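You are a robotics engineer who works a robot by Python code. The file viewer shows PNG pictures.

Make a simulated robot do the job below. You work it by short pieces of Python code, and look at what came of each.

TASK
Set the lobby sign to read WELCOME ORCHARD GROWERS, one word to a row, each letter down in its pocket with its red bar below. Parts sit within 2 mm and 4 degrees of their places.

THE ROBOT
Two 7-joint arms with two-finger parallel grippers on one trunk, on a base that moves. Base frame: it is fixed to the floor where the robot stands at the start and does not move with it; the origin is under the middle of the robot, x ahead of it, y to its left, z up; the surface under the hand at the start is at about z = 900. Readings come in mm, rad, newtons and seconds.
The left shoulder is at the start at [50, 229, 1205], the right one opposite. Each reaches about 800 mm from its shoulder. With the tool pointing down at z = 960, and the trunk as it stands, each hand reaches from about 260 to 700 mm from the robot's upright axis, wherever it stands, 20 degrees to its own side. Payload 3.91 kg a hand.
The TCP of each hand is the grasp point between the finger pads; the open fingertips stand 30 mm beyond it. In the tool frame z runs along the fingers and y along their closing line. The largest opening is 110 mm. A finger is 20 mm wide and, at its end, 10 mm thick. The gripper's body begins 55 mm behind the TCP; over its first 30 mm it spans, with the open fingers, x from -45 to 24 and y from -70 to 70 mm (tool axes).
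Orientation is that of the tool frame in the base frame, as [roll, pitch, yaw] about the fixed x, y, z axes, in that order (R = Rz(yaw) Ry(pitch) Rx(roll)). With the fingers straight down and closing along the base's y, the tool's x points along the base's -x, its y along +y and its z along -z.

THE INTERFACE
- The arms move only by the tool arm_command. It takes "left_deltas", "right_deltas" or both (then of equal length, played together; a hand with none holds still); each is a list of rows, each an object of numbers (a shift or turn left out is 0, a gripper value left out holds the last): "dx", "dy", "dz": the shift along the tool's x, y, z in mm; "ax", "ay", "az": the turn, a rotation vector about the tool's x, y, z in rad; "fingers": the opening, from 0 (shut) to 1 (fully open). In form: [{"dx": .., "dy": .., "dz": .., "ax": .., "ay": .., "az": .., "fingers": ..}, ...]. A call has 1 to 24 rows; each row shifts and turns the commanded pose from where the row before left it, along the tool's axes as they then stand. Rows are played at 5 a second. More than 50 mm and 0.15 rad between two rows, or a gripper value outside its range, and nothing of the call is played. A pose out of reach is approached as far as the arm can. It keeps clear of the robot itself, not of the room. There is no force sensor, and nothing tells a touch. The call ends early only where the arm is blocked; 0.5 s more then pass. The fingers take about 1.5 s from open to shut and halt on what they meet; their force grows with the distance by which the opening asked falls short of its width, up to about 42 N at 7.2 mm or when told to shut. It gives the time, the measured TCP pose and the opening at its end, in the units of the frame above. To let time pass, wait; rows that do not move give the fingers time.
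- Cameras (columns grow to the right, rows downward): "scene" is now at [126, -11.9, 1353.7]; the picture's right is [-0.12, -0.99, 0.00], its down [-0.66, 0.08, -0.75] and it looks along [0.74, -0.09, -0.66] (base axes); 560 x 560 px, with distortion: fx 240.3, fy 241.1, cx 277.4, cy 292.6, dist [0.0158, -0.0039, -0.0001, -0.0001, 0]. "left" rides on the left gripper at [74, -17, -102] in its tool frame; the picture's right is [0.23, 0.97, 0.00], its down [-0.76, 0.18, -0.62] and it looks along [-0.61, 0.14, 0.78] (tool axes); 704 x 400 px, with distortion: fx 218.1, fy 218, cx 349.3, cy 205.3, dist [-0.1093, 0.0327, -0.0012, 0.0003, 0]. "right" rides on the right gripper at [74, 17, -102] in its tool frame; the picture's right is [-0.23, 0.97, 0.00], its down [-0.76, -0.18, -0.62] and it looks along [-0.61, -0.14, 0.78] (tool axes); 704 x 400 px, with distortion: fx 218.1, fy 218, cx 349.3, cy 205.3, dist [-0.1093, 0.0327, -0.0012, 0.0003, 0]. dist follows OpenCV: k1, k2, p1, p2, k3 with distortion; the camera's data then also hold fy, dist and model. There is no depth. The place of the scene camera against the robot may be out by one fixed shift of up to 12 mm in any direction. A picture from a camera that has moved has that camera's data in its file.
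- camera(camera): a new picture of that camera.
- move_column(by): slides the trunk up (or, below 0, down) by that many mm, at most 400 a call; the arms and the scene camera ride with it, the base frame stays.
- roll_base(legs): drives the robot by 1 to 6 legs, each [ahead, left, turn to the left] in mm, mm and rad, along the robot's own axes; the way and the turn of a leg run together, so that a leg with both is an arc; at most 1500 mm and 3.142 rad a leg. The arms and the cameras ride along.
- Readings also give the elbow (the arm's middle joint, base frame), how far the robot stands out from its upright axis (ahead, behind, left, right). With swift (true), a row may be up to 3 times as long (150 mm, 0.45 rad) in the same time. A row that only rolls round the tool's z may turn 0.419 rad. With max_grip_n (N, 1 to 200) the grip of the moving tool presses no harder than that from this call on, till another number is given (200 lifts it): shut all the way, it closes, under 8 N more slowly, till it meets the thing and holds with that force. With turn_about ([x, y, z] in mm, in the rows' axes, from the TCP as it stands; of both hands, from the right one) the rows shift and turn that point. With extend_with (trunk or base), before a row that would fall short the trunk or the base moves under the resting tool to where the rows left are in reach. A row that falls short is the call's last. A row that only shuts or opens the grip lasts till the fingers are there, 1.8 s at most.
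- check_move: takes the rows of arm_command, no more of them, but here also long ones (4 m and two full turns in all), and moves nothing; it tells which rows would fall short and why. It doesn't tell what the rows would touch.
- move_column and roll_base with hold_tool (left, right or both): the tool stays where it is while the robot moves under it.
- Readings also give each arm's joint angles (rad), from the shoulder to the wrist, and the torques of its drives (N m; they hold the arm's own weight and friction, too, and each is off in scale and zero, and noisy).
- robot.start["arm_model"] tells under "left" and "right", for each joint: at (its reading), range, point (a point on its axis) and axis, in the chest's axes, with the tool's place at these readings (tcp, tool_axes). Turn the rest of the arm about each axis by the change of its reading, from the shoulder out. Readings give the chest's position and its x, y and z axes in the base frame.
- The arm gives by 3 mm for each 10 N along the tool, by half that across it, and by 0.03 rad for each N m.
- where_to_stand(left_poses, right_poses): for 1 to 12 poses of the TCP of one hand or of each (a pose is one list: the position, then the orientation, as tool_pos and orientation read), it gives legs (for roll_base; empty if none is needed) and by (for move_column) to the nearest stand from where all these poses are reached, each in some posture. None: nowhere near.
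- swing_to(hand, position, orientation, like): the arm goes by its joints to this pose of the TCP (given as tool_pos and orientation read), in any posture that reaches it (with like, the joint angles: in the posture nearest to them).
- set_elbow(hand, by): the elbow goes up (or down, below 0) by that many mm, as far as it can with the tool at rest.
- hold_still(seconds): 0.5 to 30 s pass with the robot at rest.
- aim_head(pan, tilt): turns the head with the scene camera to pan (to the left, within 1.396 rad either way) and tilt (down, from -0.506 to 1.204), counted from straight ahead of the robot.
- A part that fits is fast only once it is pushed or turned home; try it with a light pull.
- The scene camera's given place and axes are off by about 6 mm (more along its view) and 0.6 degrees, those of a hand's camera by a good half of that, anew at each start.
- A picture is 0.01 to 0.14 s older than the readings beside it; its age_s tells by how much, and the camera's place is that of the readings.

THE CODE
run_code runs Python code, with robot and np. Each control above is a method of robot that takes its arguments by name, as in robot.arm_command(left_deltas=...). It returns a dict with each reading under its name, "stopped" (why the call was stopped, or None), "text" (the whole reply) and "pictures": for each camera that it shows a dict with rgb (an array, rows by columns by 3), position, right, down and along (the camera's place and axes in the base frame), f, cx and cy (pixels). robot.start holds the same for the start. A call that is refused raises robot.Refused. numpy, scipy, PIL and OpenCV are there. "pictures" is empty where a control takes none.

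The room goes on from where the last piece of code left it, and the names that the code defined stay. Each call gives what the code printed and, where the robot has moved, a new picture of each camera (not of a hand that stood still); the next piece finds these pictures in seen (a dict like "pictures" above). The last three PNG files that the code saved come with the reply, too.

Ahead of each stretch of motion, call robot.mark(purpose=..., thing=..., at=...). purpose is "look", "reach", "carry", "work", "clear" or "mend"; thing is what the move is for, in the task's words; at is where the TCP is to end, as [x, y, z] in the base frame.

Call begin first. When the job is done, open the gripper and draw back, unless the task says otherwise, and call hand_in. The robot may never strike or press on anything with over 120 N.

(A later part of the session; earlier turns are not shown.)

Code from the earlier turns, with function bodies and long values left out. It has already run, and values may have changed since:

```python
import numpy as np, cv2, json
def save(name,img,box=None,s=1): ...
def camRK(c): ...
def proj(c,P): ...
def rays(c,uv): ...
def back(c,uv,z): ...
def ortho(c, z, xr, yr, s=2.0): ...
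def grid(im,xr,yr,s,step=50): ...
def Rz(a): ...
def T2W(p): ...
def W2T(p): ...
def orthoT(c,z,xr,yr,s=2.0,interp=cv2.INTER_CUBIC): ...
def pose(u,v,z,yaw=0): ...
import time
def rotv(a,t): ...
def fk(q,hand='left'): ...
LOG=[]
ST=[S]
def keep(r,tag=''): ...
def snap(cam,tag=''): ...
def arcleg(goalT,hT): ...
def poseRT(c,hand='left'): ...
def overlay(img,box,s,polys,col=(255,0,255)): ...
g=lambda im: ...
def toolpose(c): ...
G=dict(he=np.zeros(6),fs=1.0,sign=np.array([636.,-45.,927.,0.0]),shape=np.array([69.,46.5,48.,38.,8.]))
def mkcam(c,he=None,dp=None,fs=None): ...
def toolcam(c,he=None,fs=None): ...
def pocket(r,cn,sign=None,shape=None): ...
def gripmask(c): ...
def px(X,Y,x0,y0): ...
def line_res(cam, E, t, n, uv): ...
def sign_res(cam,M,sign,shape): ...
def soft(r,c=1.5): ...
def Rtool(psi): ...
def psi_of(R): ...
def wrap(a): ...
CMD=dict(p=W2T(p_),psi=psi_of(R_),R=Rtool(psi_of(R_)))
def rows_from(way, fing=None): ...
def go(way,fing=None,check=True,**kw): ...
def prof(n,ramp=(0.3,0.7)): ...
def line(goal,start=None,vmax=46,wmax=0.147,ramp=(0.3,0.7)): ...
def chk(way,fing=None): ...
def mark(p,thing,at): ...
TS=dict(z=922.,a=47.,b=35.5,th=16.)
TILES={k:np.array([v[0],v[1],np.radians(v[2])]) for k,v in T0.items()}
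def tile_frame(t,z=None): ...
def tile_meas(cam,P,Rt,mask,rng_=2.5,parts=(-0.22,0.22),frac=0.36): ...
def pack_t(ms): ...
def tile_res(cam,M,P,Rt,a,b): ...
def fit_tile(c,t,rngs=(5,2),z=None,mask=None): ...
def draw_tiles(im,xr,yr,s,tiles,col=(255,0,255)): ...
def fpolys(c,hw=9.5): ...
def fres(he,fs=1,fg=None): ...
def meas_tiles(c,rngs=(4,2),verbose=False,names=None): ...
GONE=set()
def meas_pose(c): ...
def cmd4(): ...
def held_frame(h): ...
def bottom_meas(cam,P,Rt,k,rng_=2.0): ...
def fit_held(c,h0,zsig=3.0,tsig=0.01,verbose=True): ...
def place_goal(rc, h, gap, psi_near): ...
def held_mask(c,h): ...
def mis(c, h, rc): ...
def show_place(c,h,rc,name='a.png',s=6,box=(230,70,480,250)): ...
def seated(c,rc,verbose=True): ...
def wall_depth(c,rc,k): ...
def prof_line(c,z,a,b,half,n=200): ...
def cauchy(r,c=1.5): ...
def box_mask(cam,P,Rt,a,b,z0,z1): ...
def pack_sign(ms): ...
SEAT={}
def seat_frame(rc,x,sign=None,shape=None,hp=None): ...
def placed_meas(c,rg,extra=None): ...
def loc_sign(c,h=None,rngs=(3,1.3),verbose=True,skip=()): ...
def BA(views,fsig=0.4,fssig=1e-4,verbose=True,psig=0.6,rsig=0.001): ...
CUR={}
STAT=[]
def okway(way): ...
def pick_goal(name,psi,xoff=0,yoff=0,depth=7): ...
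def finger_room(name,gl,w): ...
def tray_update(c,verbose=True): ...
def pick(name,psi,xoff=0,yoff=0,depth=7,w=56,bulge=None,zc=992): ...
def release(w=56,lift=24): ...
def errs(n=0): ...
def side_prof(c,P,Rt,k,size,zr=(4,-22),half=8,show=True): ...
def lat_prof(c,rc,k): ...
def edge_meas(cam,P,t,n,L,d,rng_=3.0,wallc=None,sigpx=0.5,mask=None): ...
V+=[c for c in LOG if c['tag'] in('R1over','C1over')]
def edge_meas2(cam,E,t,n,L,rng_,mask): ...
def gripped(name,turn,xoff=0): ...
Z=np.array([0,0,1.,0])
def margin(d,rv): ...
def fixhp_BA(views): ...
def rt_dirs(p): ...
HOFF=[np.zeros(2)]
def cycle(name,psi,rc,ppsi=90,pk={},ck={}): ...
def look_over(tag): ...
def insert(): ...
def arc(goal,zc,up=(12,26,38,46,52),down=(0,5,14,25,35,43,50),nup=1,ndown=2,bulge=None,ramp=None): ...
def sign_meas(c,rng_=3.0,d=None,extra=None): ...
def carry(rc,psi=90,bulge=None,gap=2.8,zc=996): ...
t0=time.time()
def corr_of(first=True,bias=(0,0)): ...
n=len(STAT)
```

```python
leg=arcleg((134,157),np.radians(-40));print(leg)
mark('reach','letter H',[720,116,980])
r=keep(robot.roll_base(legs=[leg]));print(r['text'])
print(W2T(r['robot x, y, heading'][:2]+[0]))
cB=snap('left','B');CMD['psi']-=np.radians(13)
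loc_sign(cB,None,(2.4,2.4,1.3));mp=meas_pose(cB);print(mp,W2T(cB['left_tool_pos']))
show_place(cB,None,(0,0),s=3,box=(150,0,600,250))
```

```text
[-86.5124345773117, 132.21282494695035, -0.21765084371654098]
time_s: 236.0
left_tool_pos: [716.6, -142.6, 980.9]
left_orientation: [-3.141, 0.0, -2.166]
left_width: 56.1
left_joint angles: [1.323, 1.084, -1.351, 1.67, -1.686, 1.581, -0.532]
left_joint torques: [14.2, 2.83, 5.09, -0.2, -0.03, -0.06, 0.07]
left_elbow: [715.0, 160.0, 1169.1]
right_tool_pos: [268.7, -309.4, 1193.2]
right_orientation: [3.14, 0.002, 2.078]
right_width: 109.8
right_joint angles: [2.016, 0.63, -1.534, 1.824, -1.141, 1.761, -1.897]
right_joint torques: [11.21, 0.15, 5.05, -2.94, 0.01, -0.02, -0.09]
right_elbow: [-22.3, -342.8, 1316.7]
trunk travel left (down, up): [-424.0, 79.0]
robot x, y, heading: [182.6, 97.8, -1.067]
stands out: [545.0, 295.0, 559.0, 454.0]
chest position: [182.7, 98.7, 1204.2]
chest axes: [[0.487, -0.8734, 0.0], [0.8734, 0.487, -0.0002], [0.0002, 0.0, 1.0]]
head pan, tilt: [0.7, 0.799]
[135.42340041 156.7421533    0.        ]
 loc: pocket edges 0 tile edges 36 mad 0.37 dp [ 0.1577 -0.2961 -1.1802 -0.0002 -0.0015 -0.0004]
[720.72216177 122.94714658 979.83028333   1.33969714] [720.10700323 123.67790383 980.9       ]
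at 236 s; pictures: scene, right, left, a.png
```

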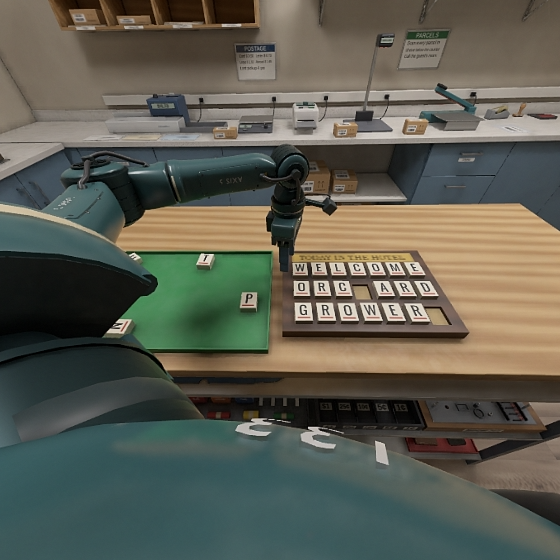

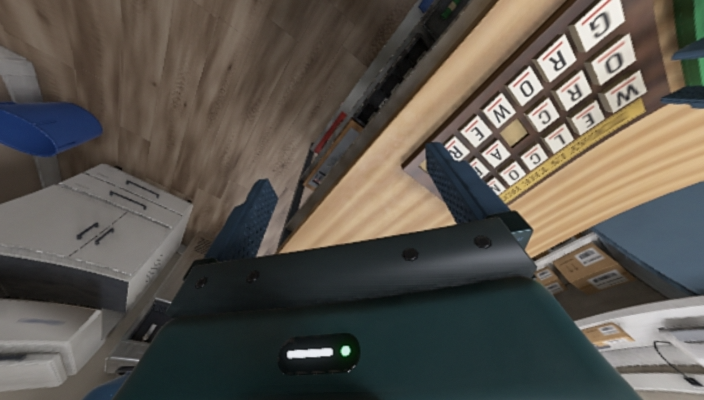

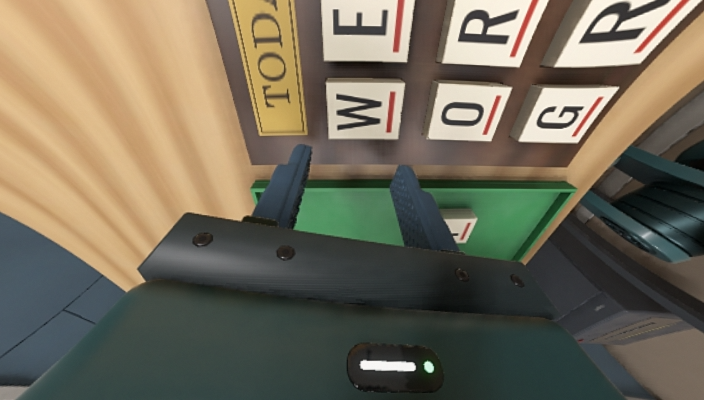

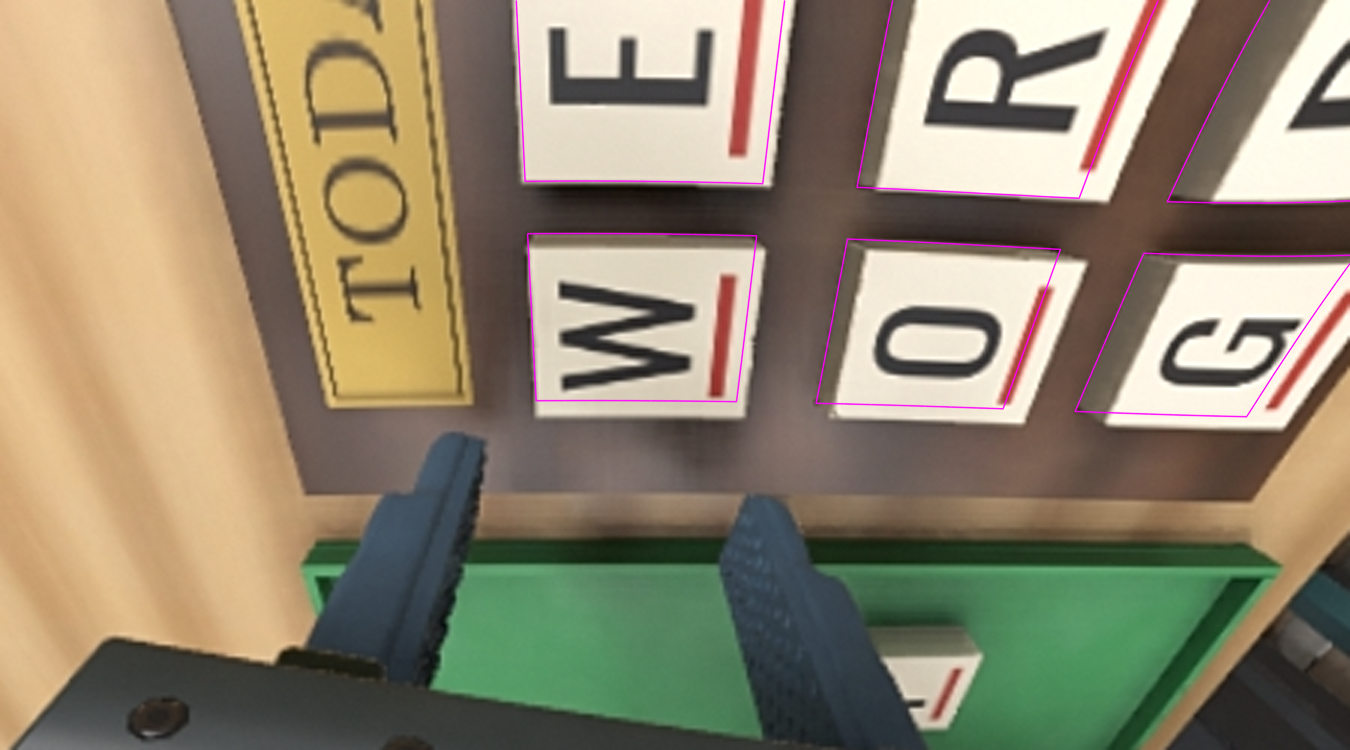

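```python
CMD.update(p=mp[:3]-np.array([-0.5,0.7,0.3]),psi=mp[3],R=Rtool(mp[3]))
n=len(STAT)
cycle('H',52,(1,3),pk=dict(depth=6.3))
errs(n)
```

```text
pick H [768.76 553.32 947.3    0.9 ] [(73.2, 'S'), (25.1, 'S')]
t 240.1 at [768.  554.8 946.4] err [-1.5  2.3 -0.5] [-0.0049 -0.0045  0.0042] w 47.1 q [ 1.2   1.8  -1.57  1.25 -1.37  1.26 -2.13] zc 1205.7 
 tray: F(0.9,-0.6,-0.1)
held [ 0.946  0.095 23.173  0.    -0.002  0.003] n [1 1 0 3] rms 0.09 bottom [np.float64(-0.2), np.float64(-0.2), np.float64(-0.2)]
t 244.3 at [640.9 -48.2 966.2] err [-2.2  1.2  0.7] [-0.004  -0.0015 -0.0051] w 47.1 q [ 1.33  0.58 -1.36  1.48 -1.78  1.62 -0.02] zc 1204.1 
 loc: pocket edges 0 tile edges 47 mad 0.28 dp [-0.2575 -1.0328 -0.2252 -0.0003 -0.0002  0.0001]
 MIS over [-1.15 -0.5   2.52] [-0.0023 -0.0042 -0.0053] held [ 1.5 -0.2 24.6] tq 17.89
 corr radial 0.29 tang -1.06
t 245.0 at [642.5 -49.2 964.6] err [-1.6 -0.3  0.4] [-0.004  -0.0016  0.0008] w 47.1 q [ 1.33  0.58 -1.36  1.47 -1.78  1.62 -0.02] zc 1204.1 
 MIS near [ 0.53 -0.27  0.3 ] [-0.0033 -0.0043  0.0034] held [ 1.5 -0.2 24.6] tq 18.44
t 245.9 at [643.1 -48.7 963.1] err [-0.6 -0.1  1.7] [-0.006  -0.0015  0.0008] w 47.1 q [ 1.32  0.58 -1.36  1.48 -1.78  1.61 -0.02] zc 1204.1 
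 MIS in [ 0.59 -0.26 -1.36] [-0.0061 -0.0046  0.003 ] held [ 1.5 -0.2 24.7] tq 17.76
NOT IN
Traceback (most recent call last):
  File "code58", line 4, in <module>
    cycle('H',52,(1,3),pk=dict(depth=6.3))
    ~~~~~^^^^^^^^^^^^^^^^^^^^^^^^^^^^^^^^^
  File "code43", line 5, in cycle
    if not insert():raise RuntimeError('not seated')
                    ^^^^^^^^^^^^^^^^^^^^^^^^^^^^^^^^
RuntimeError: not seated
at 246 s; pictures: scene, left, a.png
```

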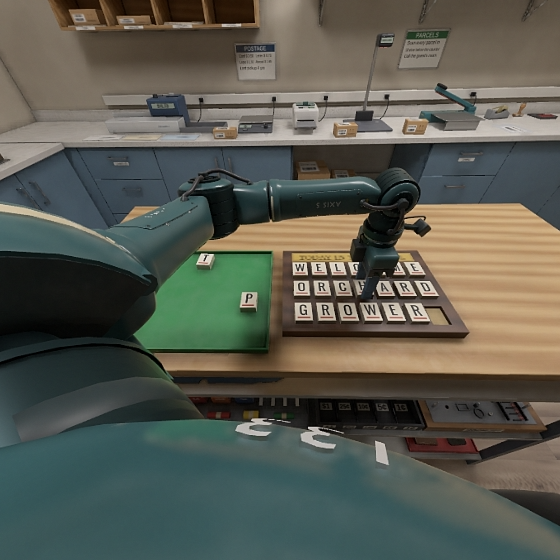

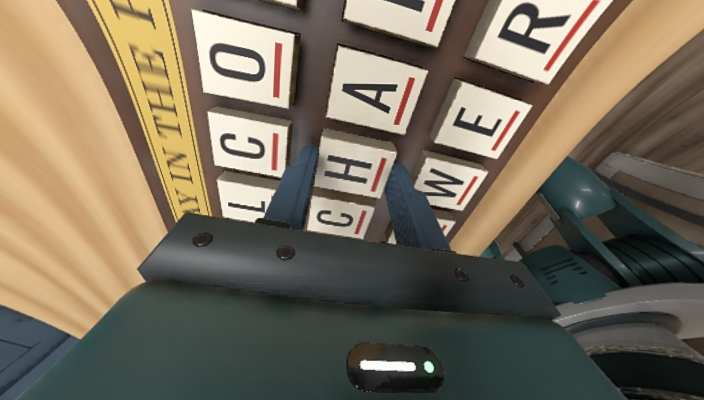

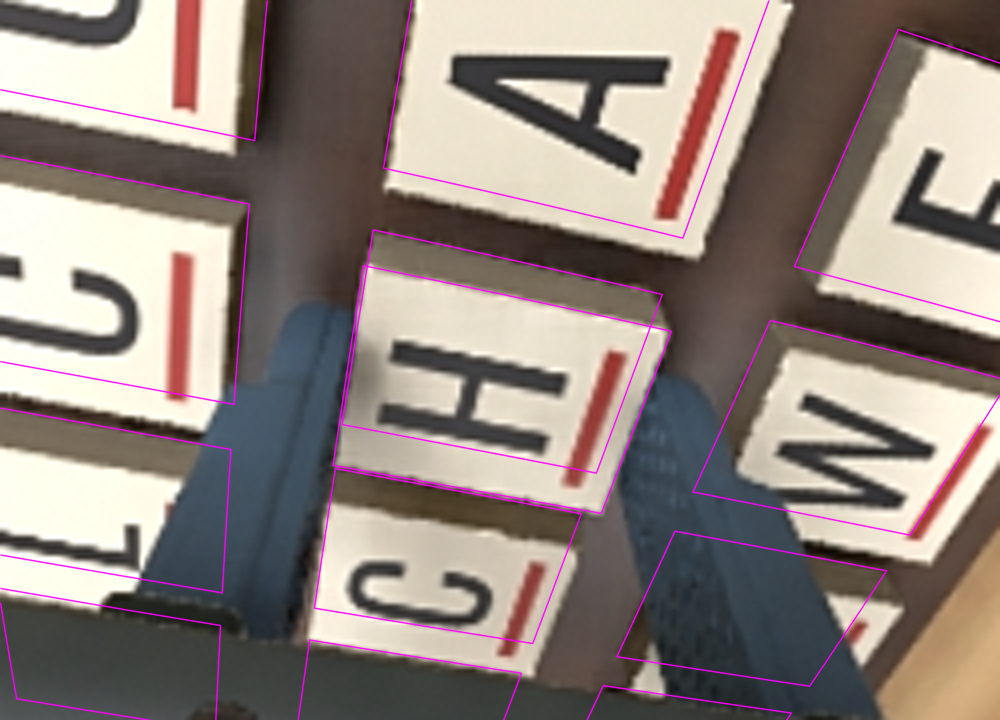

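```python
for tag in('grip','over','near','in'):
    c=[c for c in LOG if c['tag']=='H'+tag][-1];h=fit_held(c,np.array([1.4,0,24.6,0,0,0]),2,0.005)
    if tag!='grip':print(tag,mis(c,h,(1,3)),c['tp'][1][2])
cg=CUR['cg'];print(mkcam(cg)['p'][2]-TS['z'],cg.get('dp'))
save('a.png',np.hstack([cv2.resize(c['rgb'][110:215,295:415],None,fx=6,fy=6,interpolation=cv2.INTER_CUBIC) for c in(cg,CUR['c'])]))
```

```text
held [ 0.771  0.155 23.642  0.002  0.    -0.   ] n [1 1 0 3] rms 0.07 bottom [np.float64(-0.2), np.float64(-0.2), np.float64(-0.2)]
held [ 0.998  0.039 25.695  0.005 -0.006  0.001] n [2 3 3 3] rms 0.16 bottom [np.float64(-0.2), np.float64(-0.14), np.float64(-0.08)]
over (array([-1.39492971,  0.11520256,  1.44083363]), array([ 0.00294265, -0.00214096, -0.0031279 ])) 966.6750403135121
held [ 0.982  0.033 25.665  0.005 -0.005  0.   ] n [2 3 3 3] rms 0.15 bottom [np.float64(-0.2), np.float64(-0.14), np.float64(-0.08)]
near (array([ 0.28970261,  0.30622377, -0.72349264]), array([ 0.00174432, -0.00219756,  0.00530698])) 964.1931986450448
held [ 0.985  0.037 25.718  0.005 -0.005  0.   ] n [2 3 3 3] rms 0.15 bottom [np.float64(-0.2), np.float64(-0.2), np.float64(-0.14)]
in (array([ 0.34319676,  0.32948175, -2.40932128]), array([-0.00121236, -0.00229804,  0.00499934])) 963.2603501375249
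22.633255153028017 None
at 246 s; pictures: a.png
```

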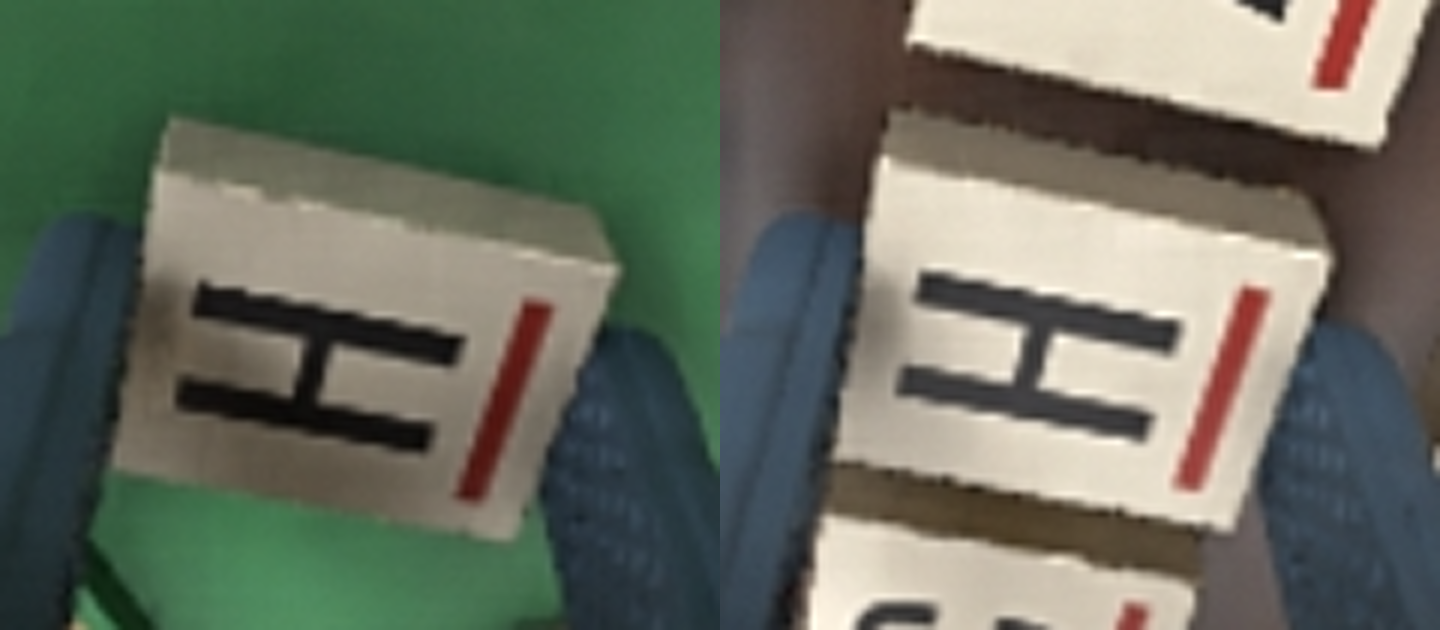

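```python
CUR['h0']=np.array([1.0,0,25.7,0.004,0,0])
go([cmd4()-Z*(6.1-2.4)]);d,rv=look_over('down');assert d[2]<-4.7
release()
gl,_=pick_goal('S',282,0,0,5.8);print(gl,finger_room('S',gl,56))
R=Rz(gl[3])[:2,:2];print((np.array([[x,sg*39] for x in(-10,10) for sg in(-1,1)])@R.T+gl[:2]).round(1))
cO=[c for c in LOG if c['tag']=='O3grip'][-1]
xr=(720,840);yr=(570,690)
save('b.png',grid(orthoT(mkcam(cO),917.3,xr,yr,6),xr,yr,6,10))
```

```text
t 246.4 at [641.9 -48.9 960.1] err [-1.8 -0.3  2.4] [-0.008  -0.0015  0.0028] w 47.1 q [ 1.32  0.58 -1.36  1.48 -1.79  1.61 -0.02] zc 1204.2 
 MIS down [ 0.37  0.36 -5.04] [-0.0015 -0.0029  0.0047] held [ 1.   0.  25.6] tq 16.49
t 247.7 at [643.  -47.6 982.5] err [-0.7  0.9  0.8] [ 0.001  -0.0026  0.0028] w 56.0 q [ 1.36  0.58 -1.35  1.48 -1.76  1.66 -0.01] zc 1204.1 
 loc: pocket edges 0 tile edges 61 mad 0.3 dp [ 0.0077  0.1844  0.5603  0.0004 -0.      0.001 ]
seated (1, 3) [ 0.29   0.512 10.752  0.003] [3 3 3 3] 0.14
[772.47508842 631.72767939 947.79927641   4.91982395] [(18.8, 'F'), (84.8, 'F')]
[[732.3 633.5]
 [808.6 649.5]
 [736.4 613.9]
 [812.7 630. ]]
at 248 s; pictures: scene, left, a.png, b.png
```

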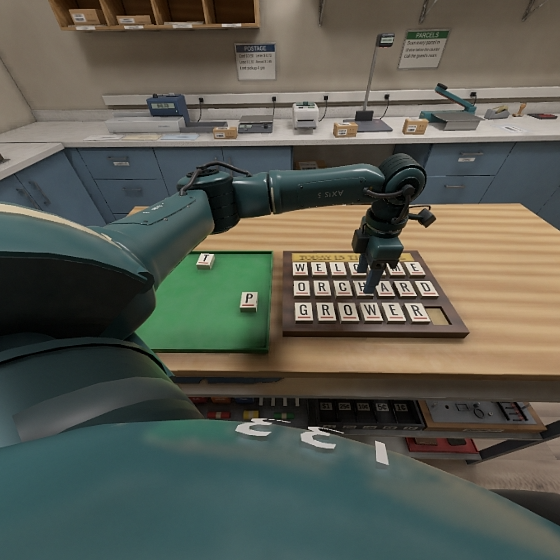

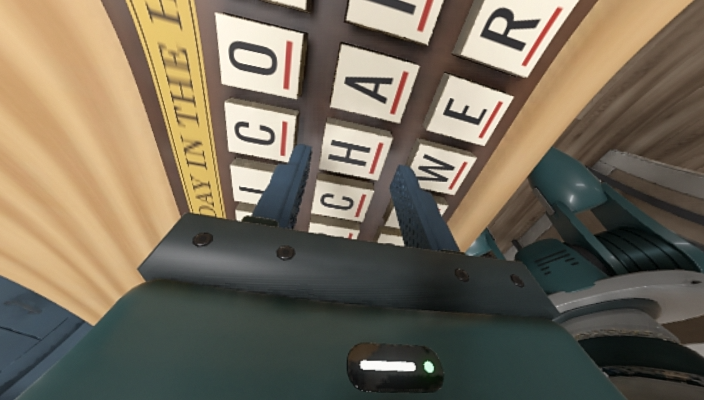

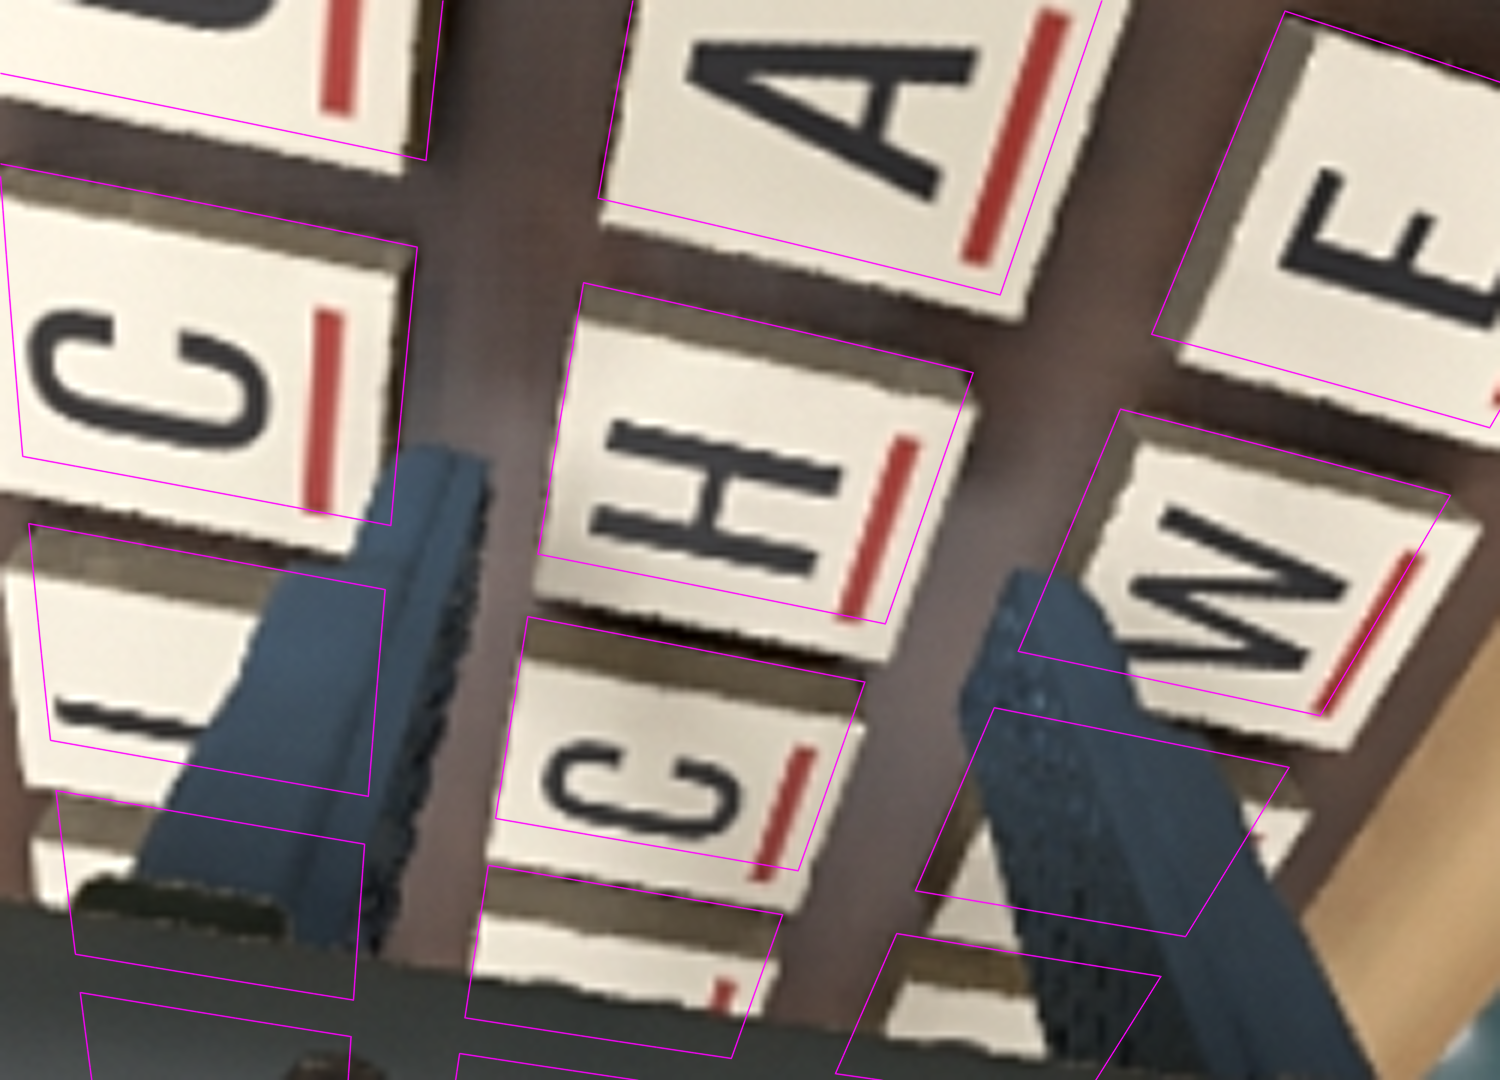

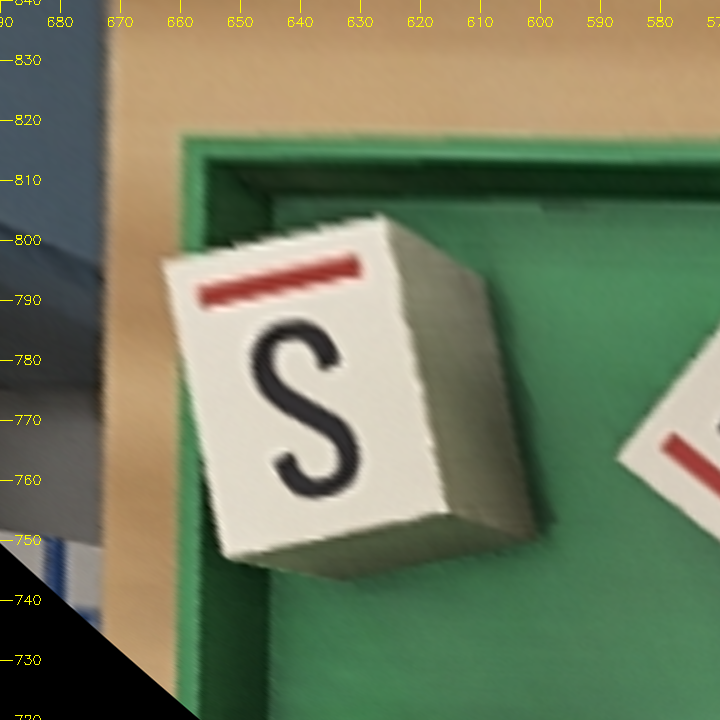

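```python
OFFP=np.array([-1.2,0.9,0.3,0])
gl,turn=pick_goal('S',282,0,-1.3,5.8)
hv=gl-OFFP+Z*22
way=arc(hv,992,up=(6,10,14),down=(0,8,15,20,25),nup=0,ndown=0,ramp=(0.5,0.9));print(len(way));okway(way+[gl-OFFP])
mark('reach','letter S',gl)
go(way)
c=snap('left','Shover');o=fit_tile(c,TILES['S'],(3.5,2));print(o[0],TILES['S'],len(o[2]),meas_pose(c),gl)
xr=(700,850);yr=(560,710)
save('b.png',draw_tiles(grid(orthoT(mkcam(c),917.3,xr,yr,5),xr,yr,5,10),xr,yr,5,{}))
```

```text
24
t 253.0 at [771.7 631.9 971.4] err [-0.7  1.4  1.9] [-0.0001  0.0006  0.0003] w 56.0 q [ 1.13  1.78 -1.49  0.95 -1.28  1.34  1.61] zc 1203.9 
[772.13489994 630.57889477   3.3488829 ] [772.47508842 631.72767939   3.34902762] 8 [771.21038352 631.00342932 971.06285494   4.91842214] [771.2029573  631.45994369 947.79927641   4.91982395]
at 253 s; pictures: scene, left, b.png
```

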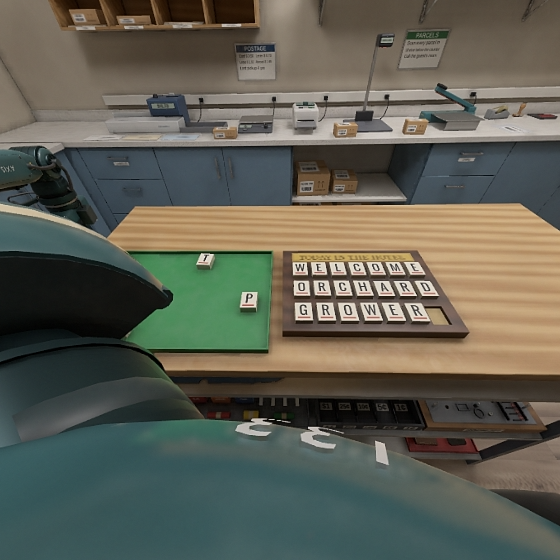

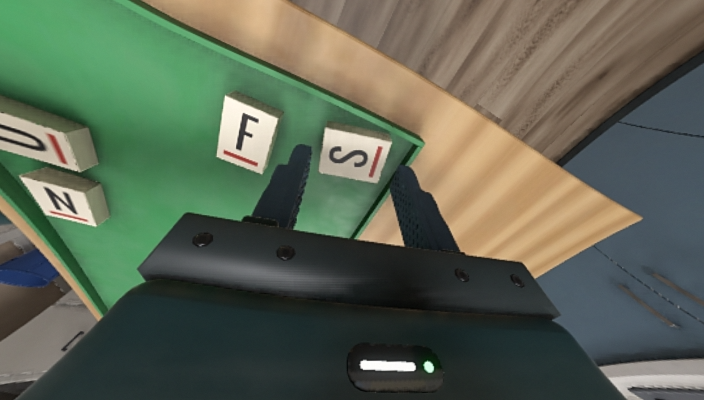

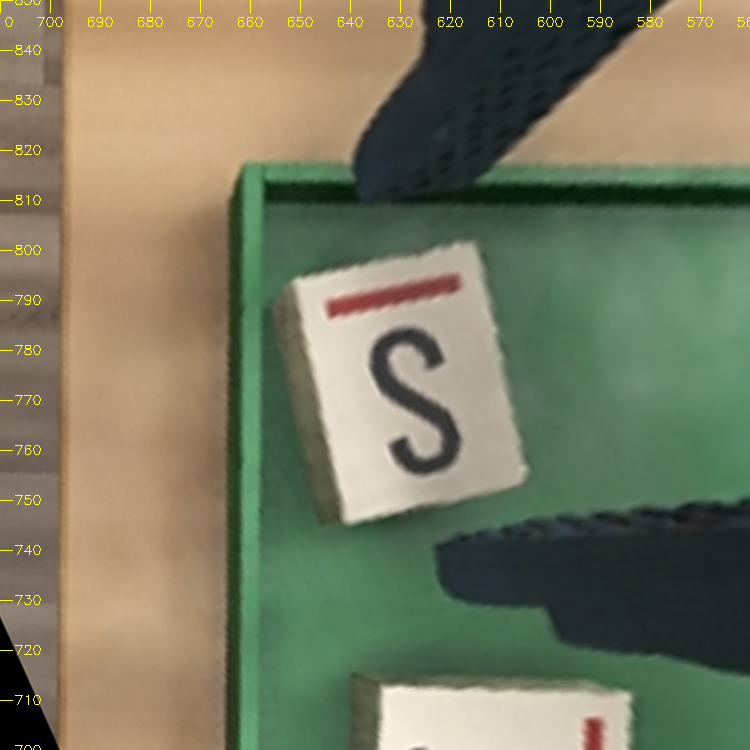

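```python
TILES['S']=o[0];gl,turn=pick_goal('S',282,0,-1.3,6.0)
off=meas_pose(c)-cmd4();off[3]=0;off[2]=0.7
way=line(gl-off,vmax=12)
go(way+[way[-1]]*3,[None]*(len(way)+1)+[0,None],max_grip_n=18)
gripped('S',turn)
HOFF[0]=np.array([-1.3,0.8])
n=len(STAT)
d,rv=carry((2,6),90,bulge=(10,0))
for zs in(2,):print(mis(CUR['c'],fit_held(CUR['c'],CUR['h0'],zs,0.005),(2,6)))
print(ST[0]['left_elbow'],ST[0]['right_tool_pos'])
```

```text
t 254.6 at [771.6 629.5 946.8] err [-0.4 -0.3 -0.1] [ 0.0031  0.     -0.0046] w 47.2 q [ 1.11  1.76 -1.56  0.94 -1.23  1.27  1.6 ] zc 1203.9 
 tray: N(-0.1,0.0,2.1) F(0.0,-0.1,0.1)
held [ 0.823  0.173 24.426  0.004 -0.001  0.003] n [3 3 3 3] rms 0.11 bottom [np.float64(0.22), np.float64(-0.08)]
t 259.1 at [633.6  25.7 996.2] err [-0.2 -0.2  0.2] [0.0002 0.0011 0.0033] w 0.2 q [ 1.32  0.82 -1.29  1.77 -1.72  1.7   0.92] zc 1204.5 
t 261.5 at [ 573.3 -188.9  966.6] err [-0.7  0.7 -0.1] [-0.001   0.0006 -0.0011] w 0.2 q [ 1.4   0.09 -1.42  1.01 -1.79  1.59  0.01] zc 1204.5 
Traceback (most recent call last):
  File "code45", line 6, in look_over
    c=snap('left',CUR['name']+tag);h=CUR['h']=fit_held(c,CUR['h0'],0.4,0.005,verbose=False);loc_sign(c,h,verbose=(tag=='over'))
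                                              ~~~~~~~~^^^^^^^^^^^^^^^^^^^^^^^^^^^^^^^^^^^^^
  File "code18", line 21, in fit_held
    h=least_squares(f,h,x_scale=[1,1,1,.05,.05,.05]).x
      ~~~~~~~~~~~~~^^^^^^^^^^^^^^^^^^^^^^^^^^^^^^^^^
  File "code18", line 20, in <lambda>
    f=lambda x:np.r_[soft(tile_res(cam,M,*held_frame(x),TS['a'],TS['b'])/0.2),(x[2]-h0[2])/zsig,(x[4:6]-h0[4:6])/tsig]
                          ~~~~~~~~^^^^^^^^^^^^^^^^^^^^^^^^^^^^^^^^^^^^^^
  File "code12", line 46, in tile_res
    sz=np.array([0,0,a,b]);E=P+(EO[M['k']]*sz[EI[M['k']]][:,None]/2+ET[M['k']]*M['l'][:,None])@Rt.T
                                ~~^^^^^^^^
IndexError: arrays used as indices must be of integer (or boolean) type
at 262 s; pictures: scene, left
```

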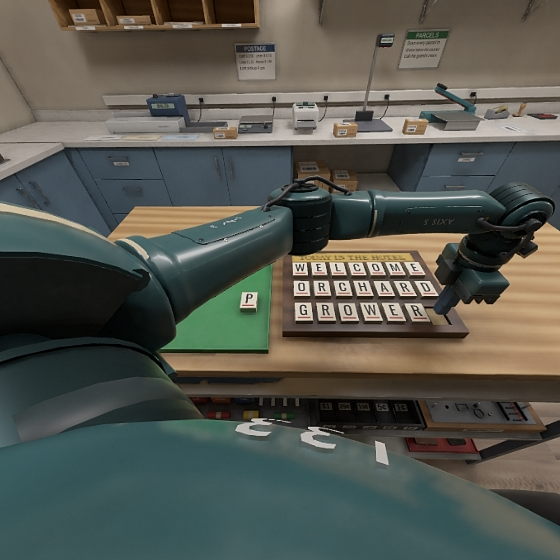

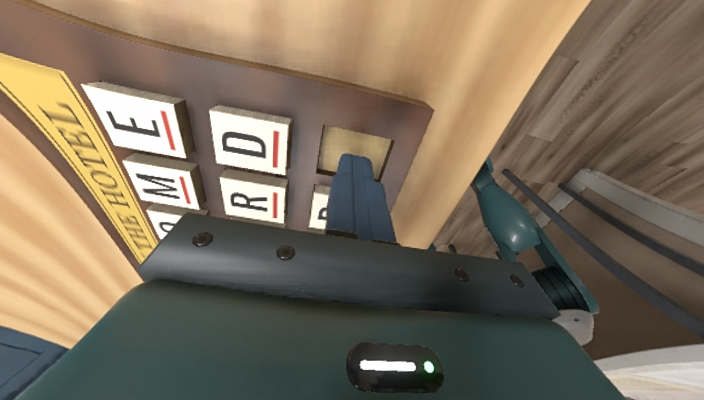

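```python
cr=snap('right','lost');cs=snap('scene','lost');cg=CUR['cg']
save('a.png',cg['rgb'],(180,60,520,250),4)
save('b.png',cr['rgb'],None,2)
save('c.png',cs['rgb'],(60,180,560,400),3)
print(ST[0]['text'])
```

```text
time_s: 261.5
left_tool_pos: [467.5, -381.8, 966.6]
left_orientation: [3.141, -0.001, -1.95]
left_width: 0.2
left_joint angles: [1.398, 0.091, -1.415, 1.007, -1.791, 1.592, 0.01]
left_joint torques: [20.87, -0.59, 3.95, 0.73, -0.13, -0.08, 0.17]
left_elbow: [564.9, -96.6, 1155.8]
right_tool_pos: [268.7, -309.2, 1193.2]
right_orientation: [3.14, 0.002, 2.078]
right_width: 109.8
right_joint angles: [2.016, 0.63, -1.534, 1.824, -1.141, 1.761, -1.897]
right_joint torques: [11.35, 0.64, 5.05, -2.79, -0.01, -0.01, -0.11]
right_elbow: [-23.5, -342.2, 1320.6]
left joints allow a turn about the tool's z of: [2.967, -2.967]
trunk travel left (down, up): [-424.0, 79.0]
robot x, y, heading: [182.7, 98.2, -1.067]
stands out: [644.0, 295.0, 305.0, 454.0]
chest position: [181.8, 100.1, 1204.5]
chest axes: [[0.4868, -0.8735, 0.0], [0.8735, 0.4868, 0.0], [0.0, 0.0, 1.0]]
head pan, tilt: [0.7, 0.799]
at 262 s; pictures: a.png, b.png, c.png
```

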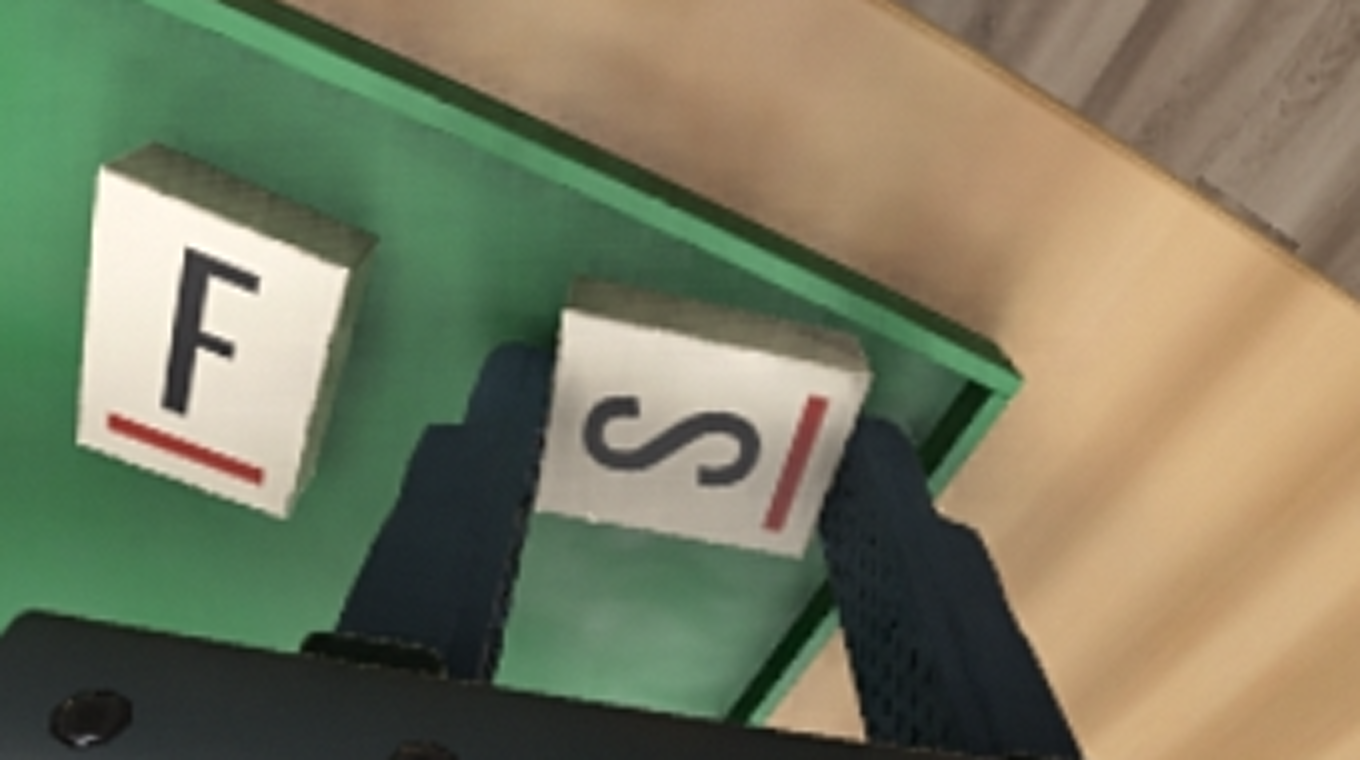

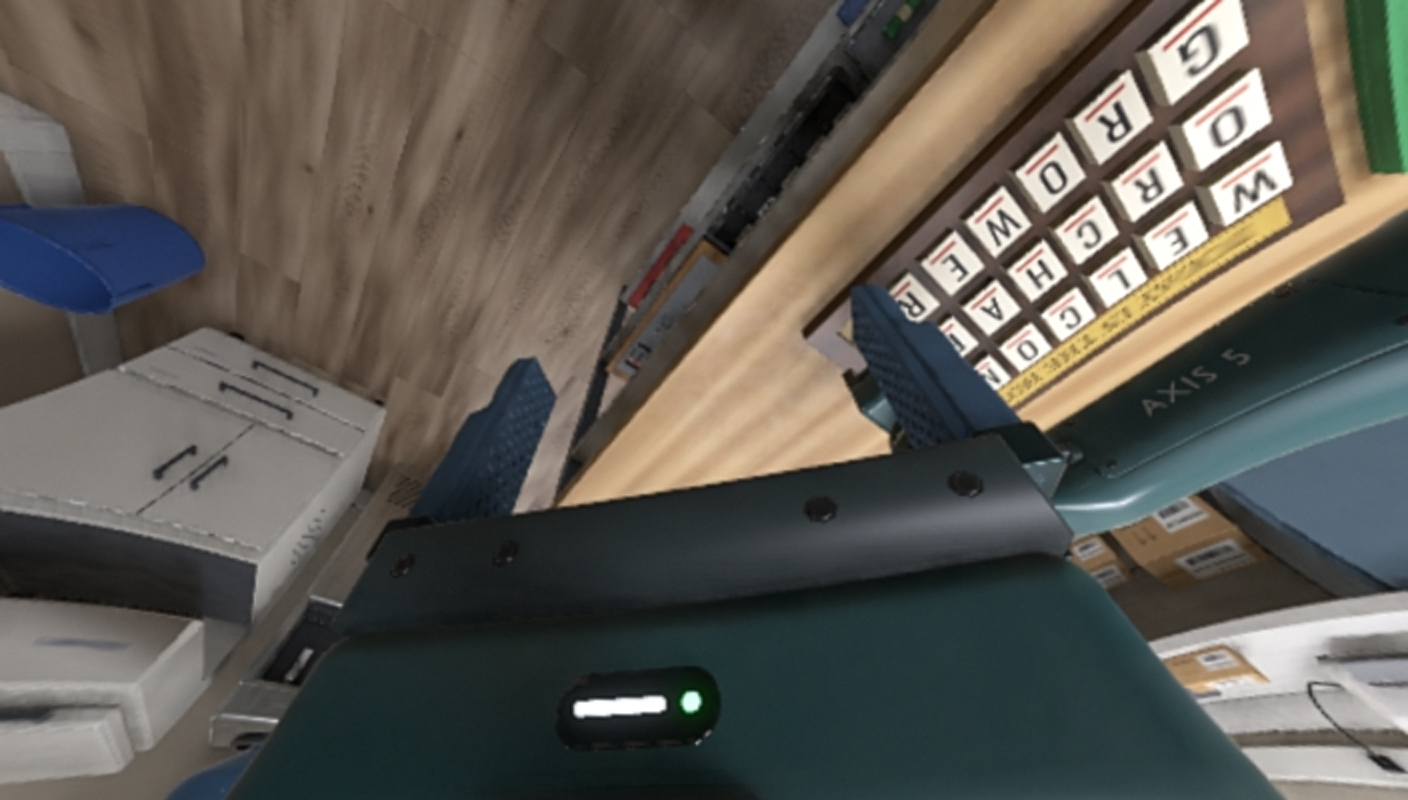

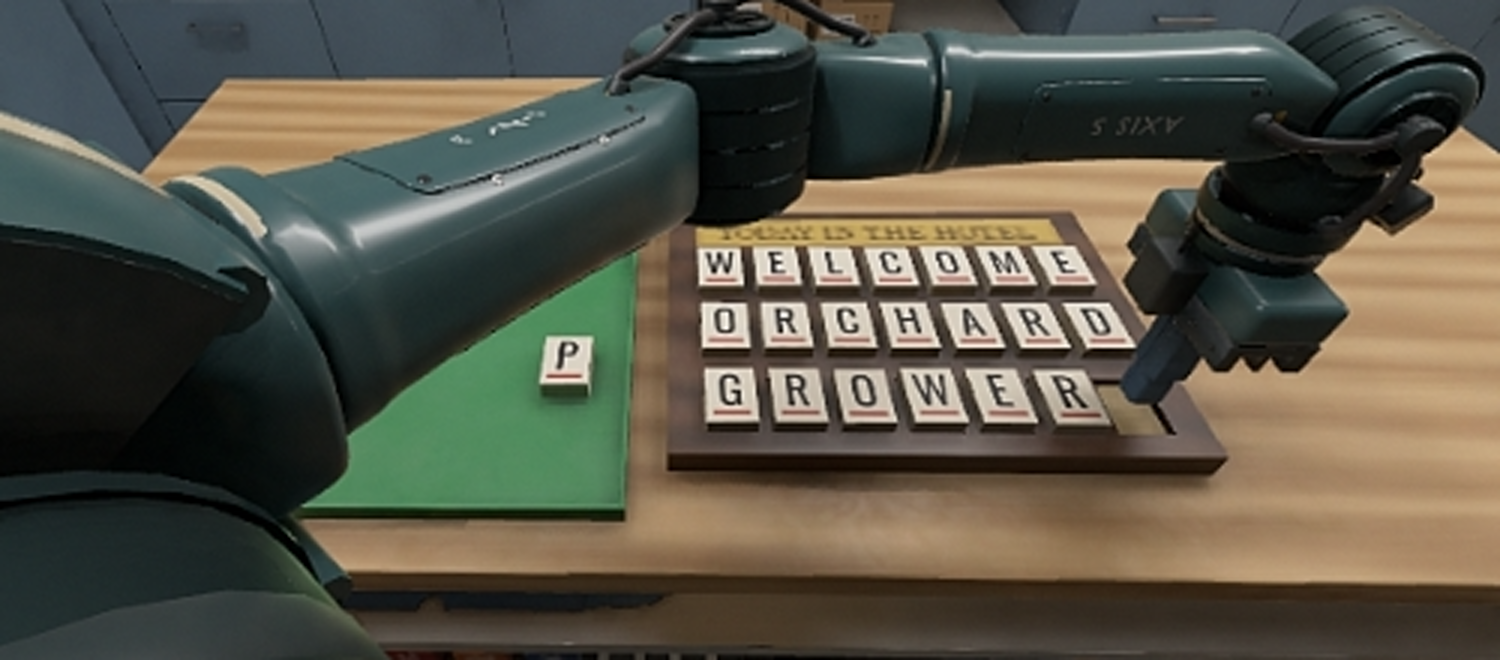

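```python
GONE.discard('S')
tgt=np.array([745,520,1065,np.radians(170)])
way=arc(tgt,1065,up=(14,30,46,60,72,82,90,96),down=(0,)+(1e3,)*6,nup=1,ndown=0);print(len(way));okway(way)
mark('mend','letter S',tgt)
go(way,[None,None,56]+[None]*(len(way)-3))
c=snap('left','find')
xr=(470,880);yr=(130,720)
save('b.png',draw_tiles(grid(orthoT(mkcam(c),TS['z'],xr,yr,2.4),xr,yr,2.4),xr,yr,2.4,{k:t for k,t in TILES.items() if k not in GONE}))
```

```text
20
t 266.0 at [ 743.8  520.3 1065.3] err [-1.2  0.3  0.3] [-0.0039 -0.0013  0.    ] w 56.4 q [ 1.33  1.9  -1.28  1.47 -1.49  1.64  0.1 ] zc 1207.2
at 266 s; pictures: scene, left, b.png
```

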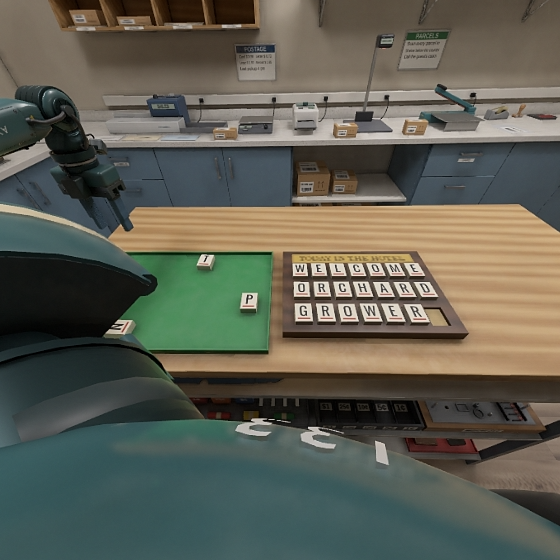

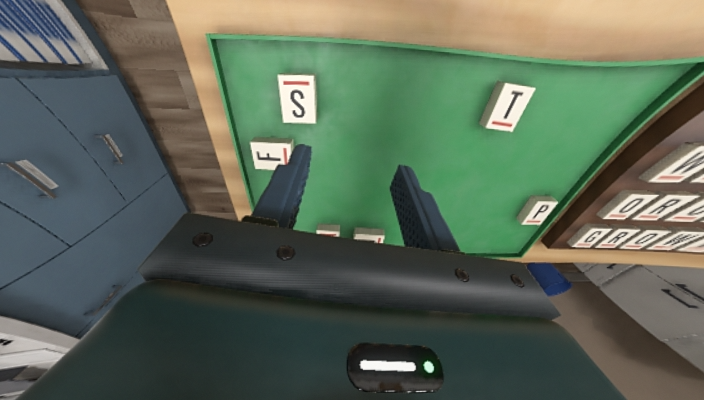

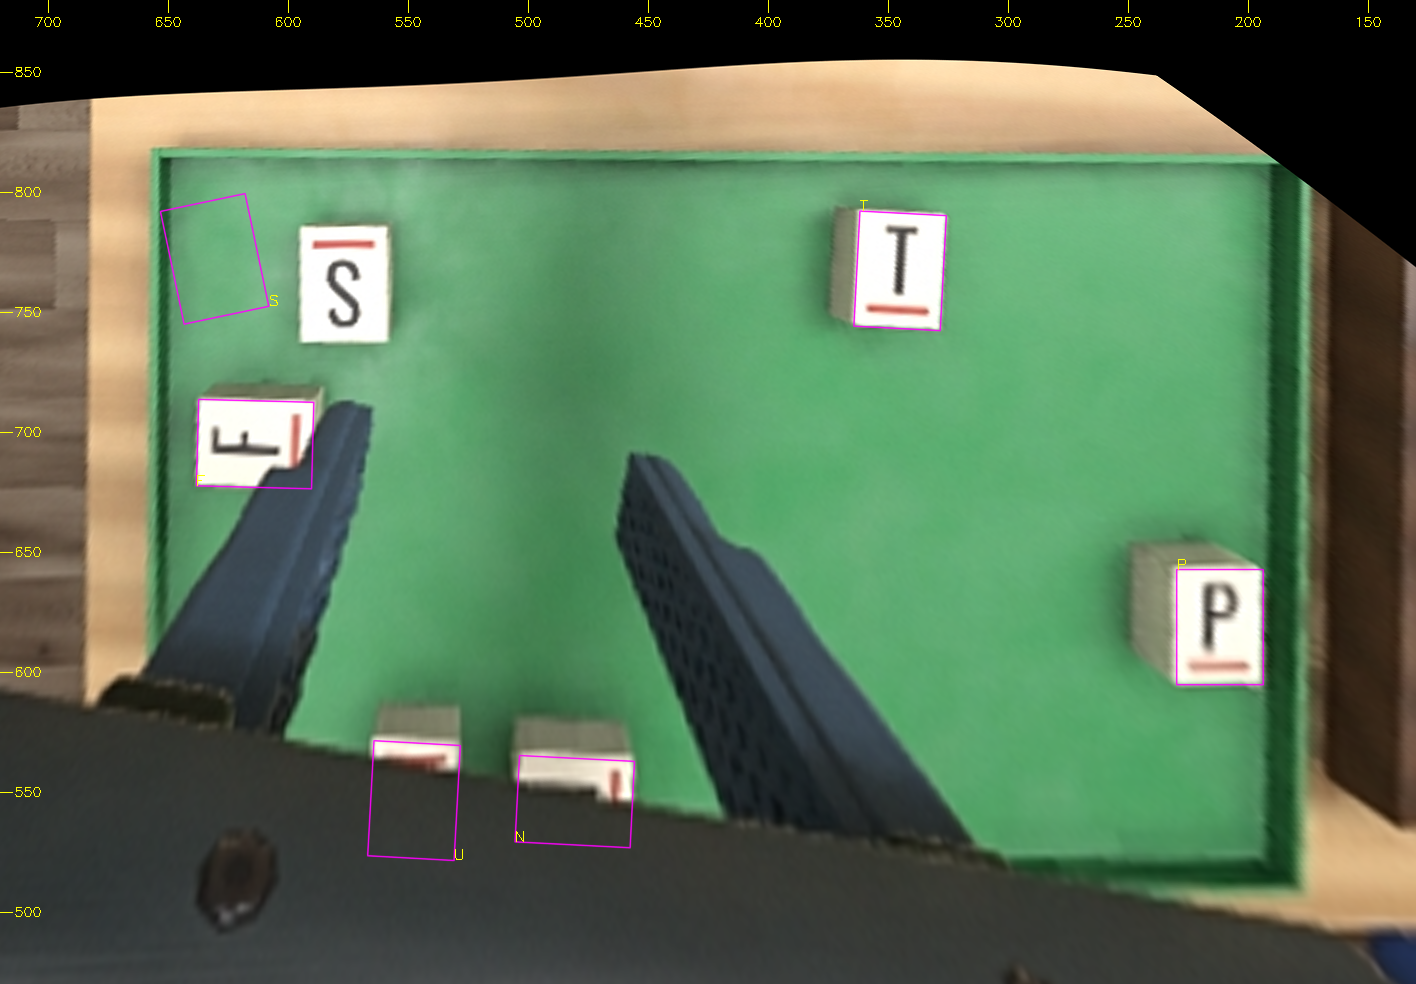

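```python
o=fit_tile(c,np.array([762,576.5,np.pi]),(4,2));print(o[0],len(o[2]),o[2].std());TILES['S']=o[0]
gl,turn=pick_goal('S',270,0,0,8.5);print(gl,turn,finger_room('S',gl,56))
OFFP=np.array([-0.8,0.3,0.3,0])
w1=line(gl-OFFP+Z*24,ramp=(0.3,0.7));e=gl-OFFP
way=w1+[e+Z*13,e+Z*4,e];okway(way)
mark('mend','letter S',gl)
go(way+[e]*4,[None]*(len(way)+1)+[0,None,None],max_grip_n=35)
gripped('S',turn)
mark('carry','letter S',place_goal((2,6),CUR['h0'],-5.6,np.pi/2))
s=cmd4();go([s+Z*3,s+Z*10,s+Z*20,s+Z*28])
c=snap('left','Slift');h=fit_held(c,CUR['h0'],2,0.005)
```

```text
[761.5180315  576.58205922   3.14920616] 8 0.20489169955226696
[761.5180315  576.58205922 945.09927641   4.72000249] 0.0 [(10.5, 'F'), (77.1, 'F')]
t 270.8 at [760.7 577.4 943.9] err [-1.6  1.1 -0.9] [-0.      0.0006 -0.0019] w 46.8 q [ 1.24  1.82 -1.61  1.21 -1.36  1.26  1.62] zc 1203.3 
 tray: N(-0.1,0.1,-0.0) F(0.0,-0.0,-0.1)
held [-1.172  0.264 21.861  0.008 -0.005  0.003] n [3 2 3 3] rms 0.13 bottom [np.float64(0.52)]
t 272.0 at [761.2 577.5 973.1] err [-1.1  1.2  0.3] [ 0.     -0.0006 -0.0019] w 46.8 q [ 1.23  1.85 -1.52  1.23 -1.39  1.34  1.64] zc 1203.3 
held [-1.295  0.306 22.082  0.009 -0.002  0.001] n [3 2 3 3] rms 0.13 bottom [np.float64(-0.08), np.float64(0.16), np.float64(0.28)]
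at 272 s; pictures: scene, left
```

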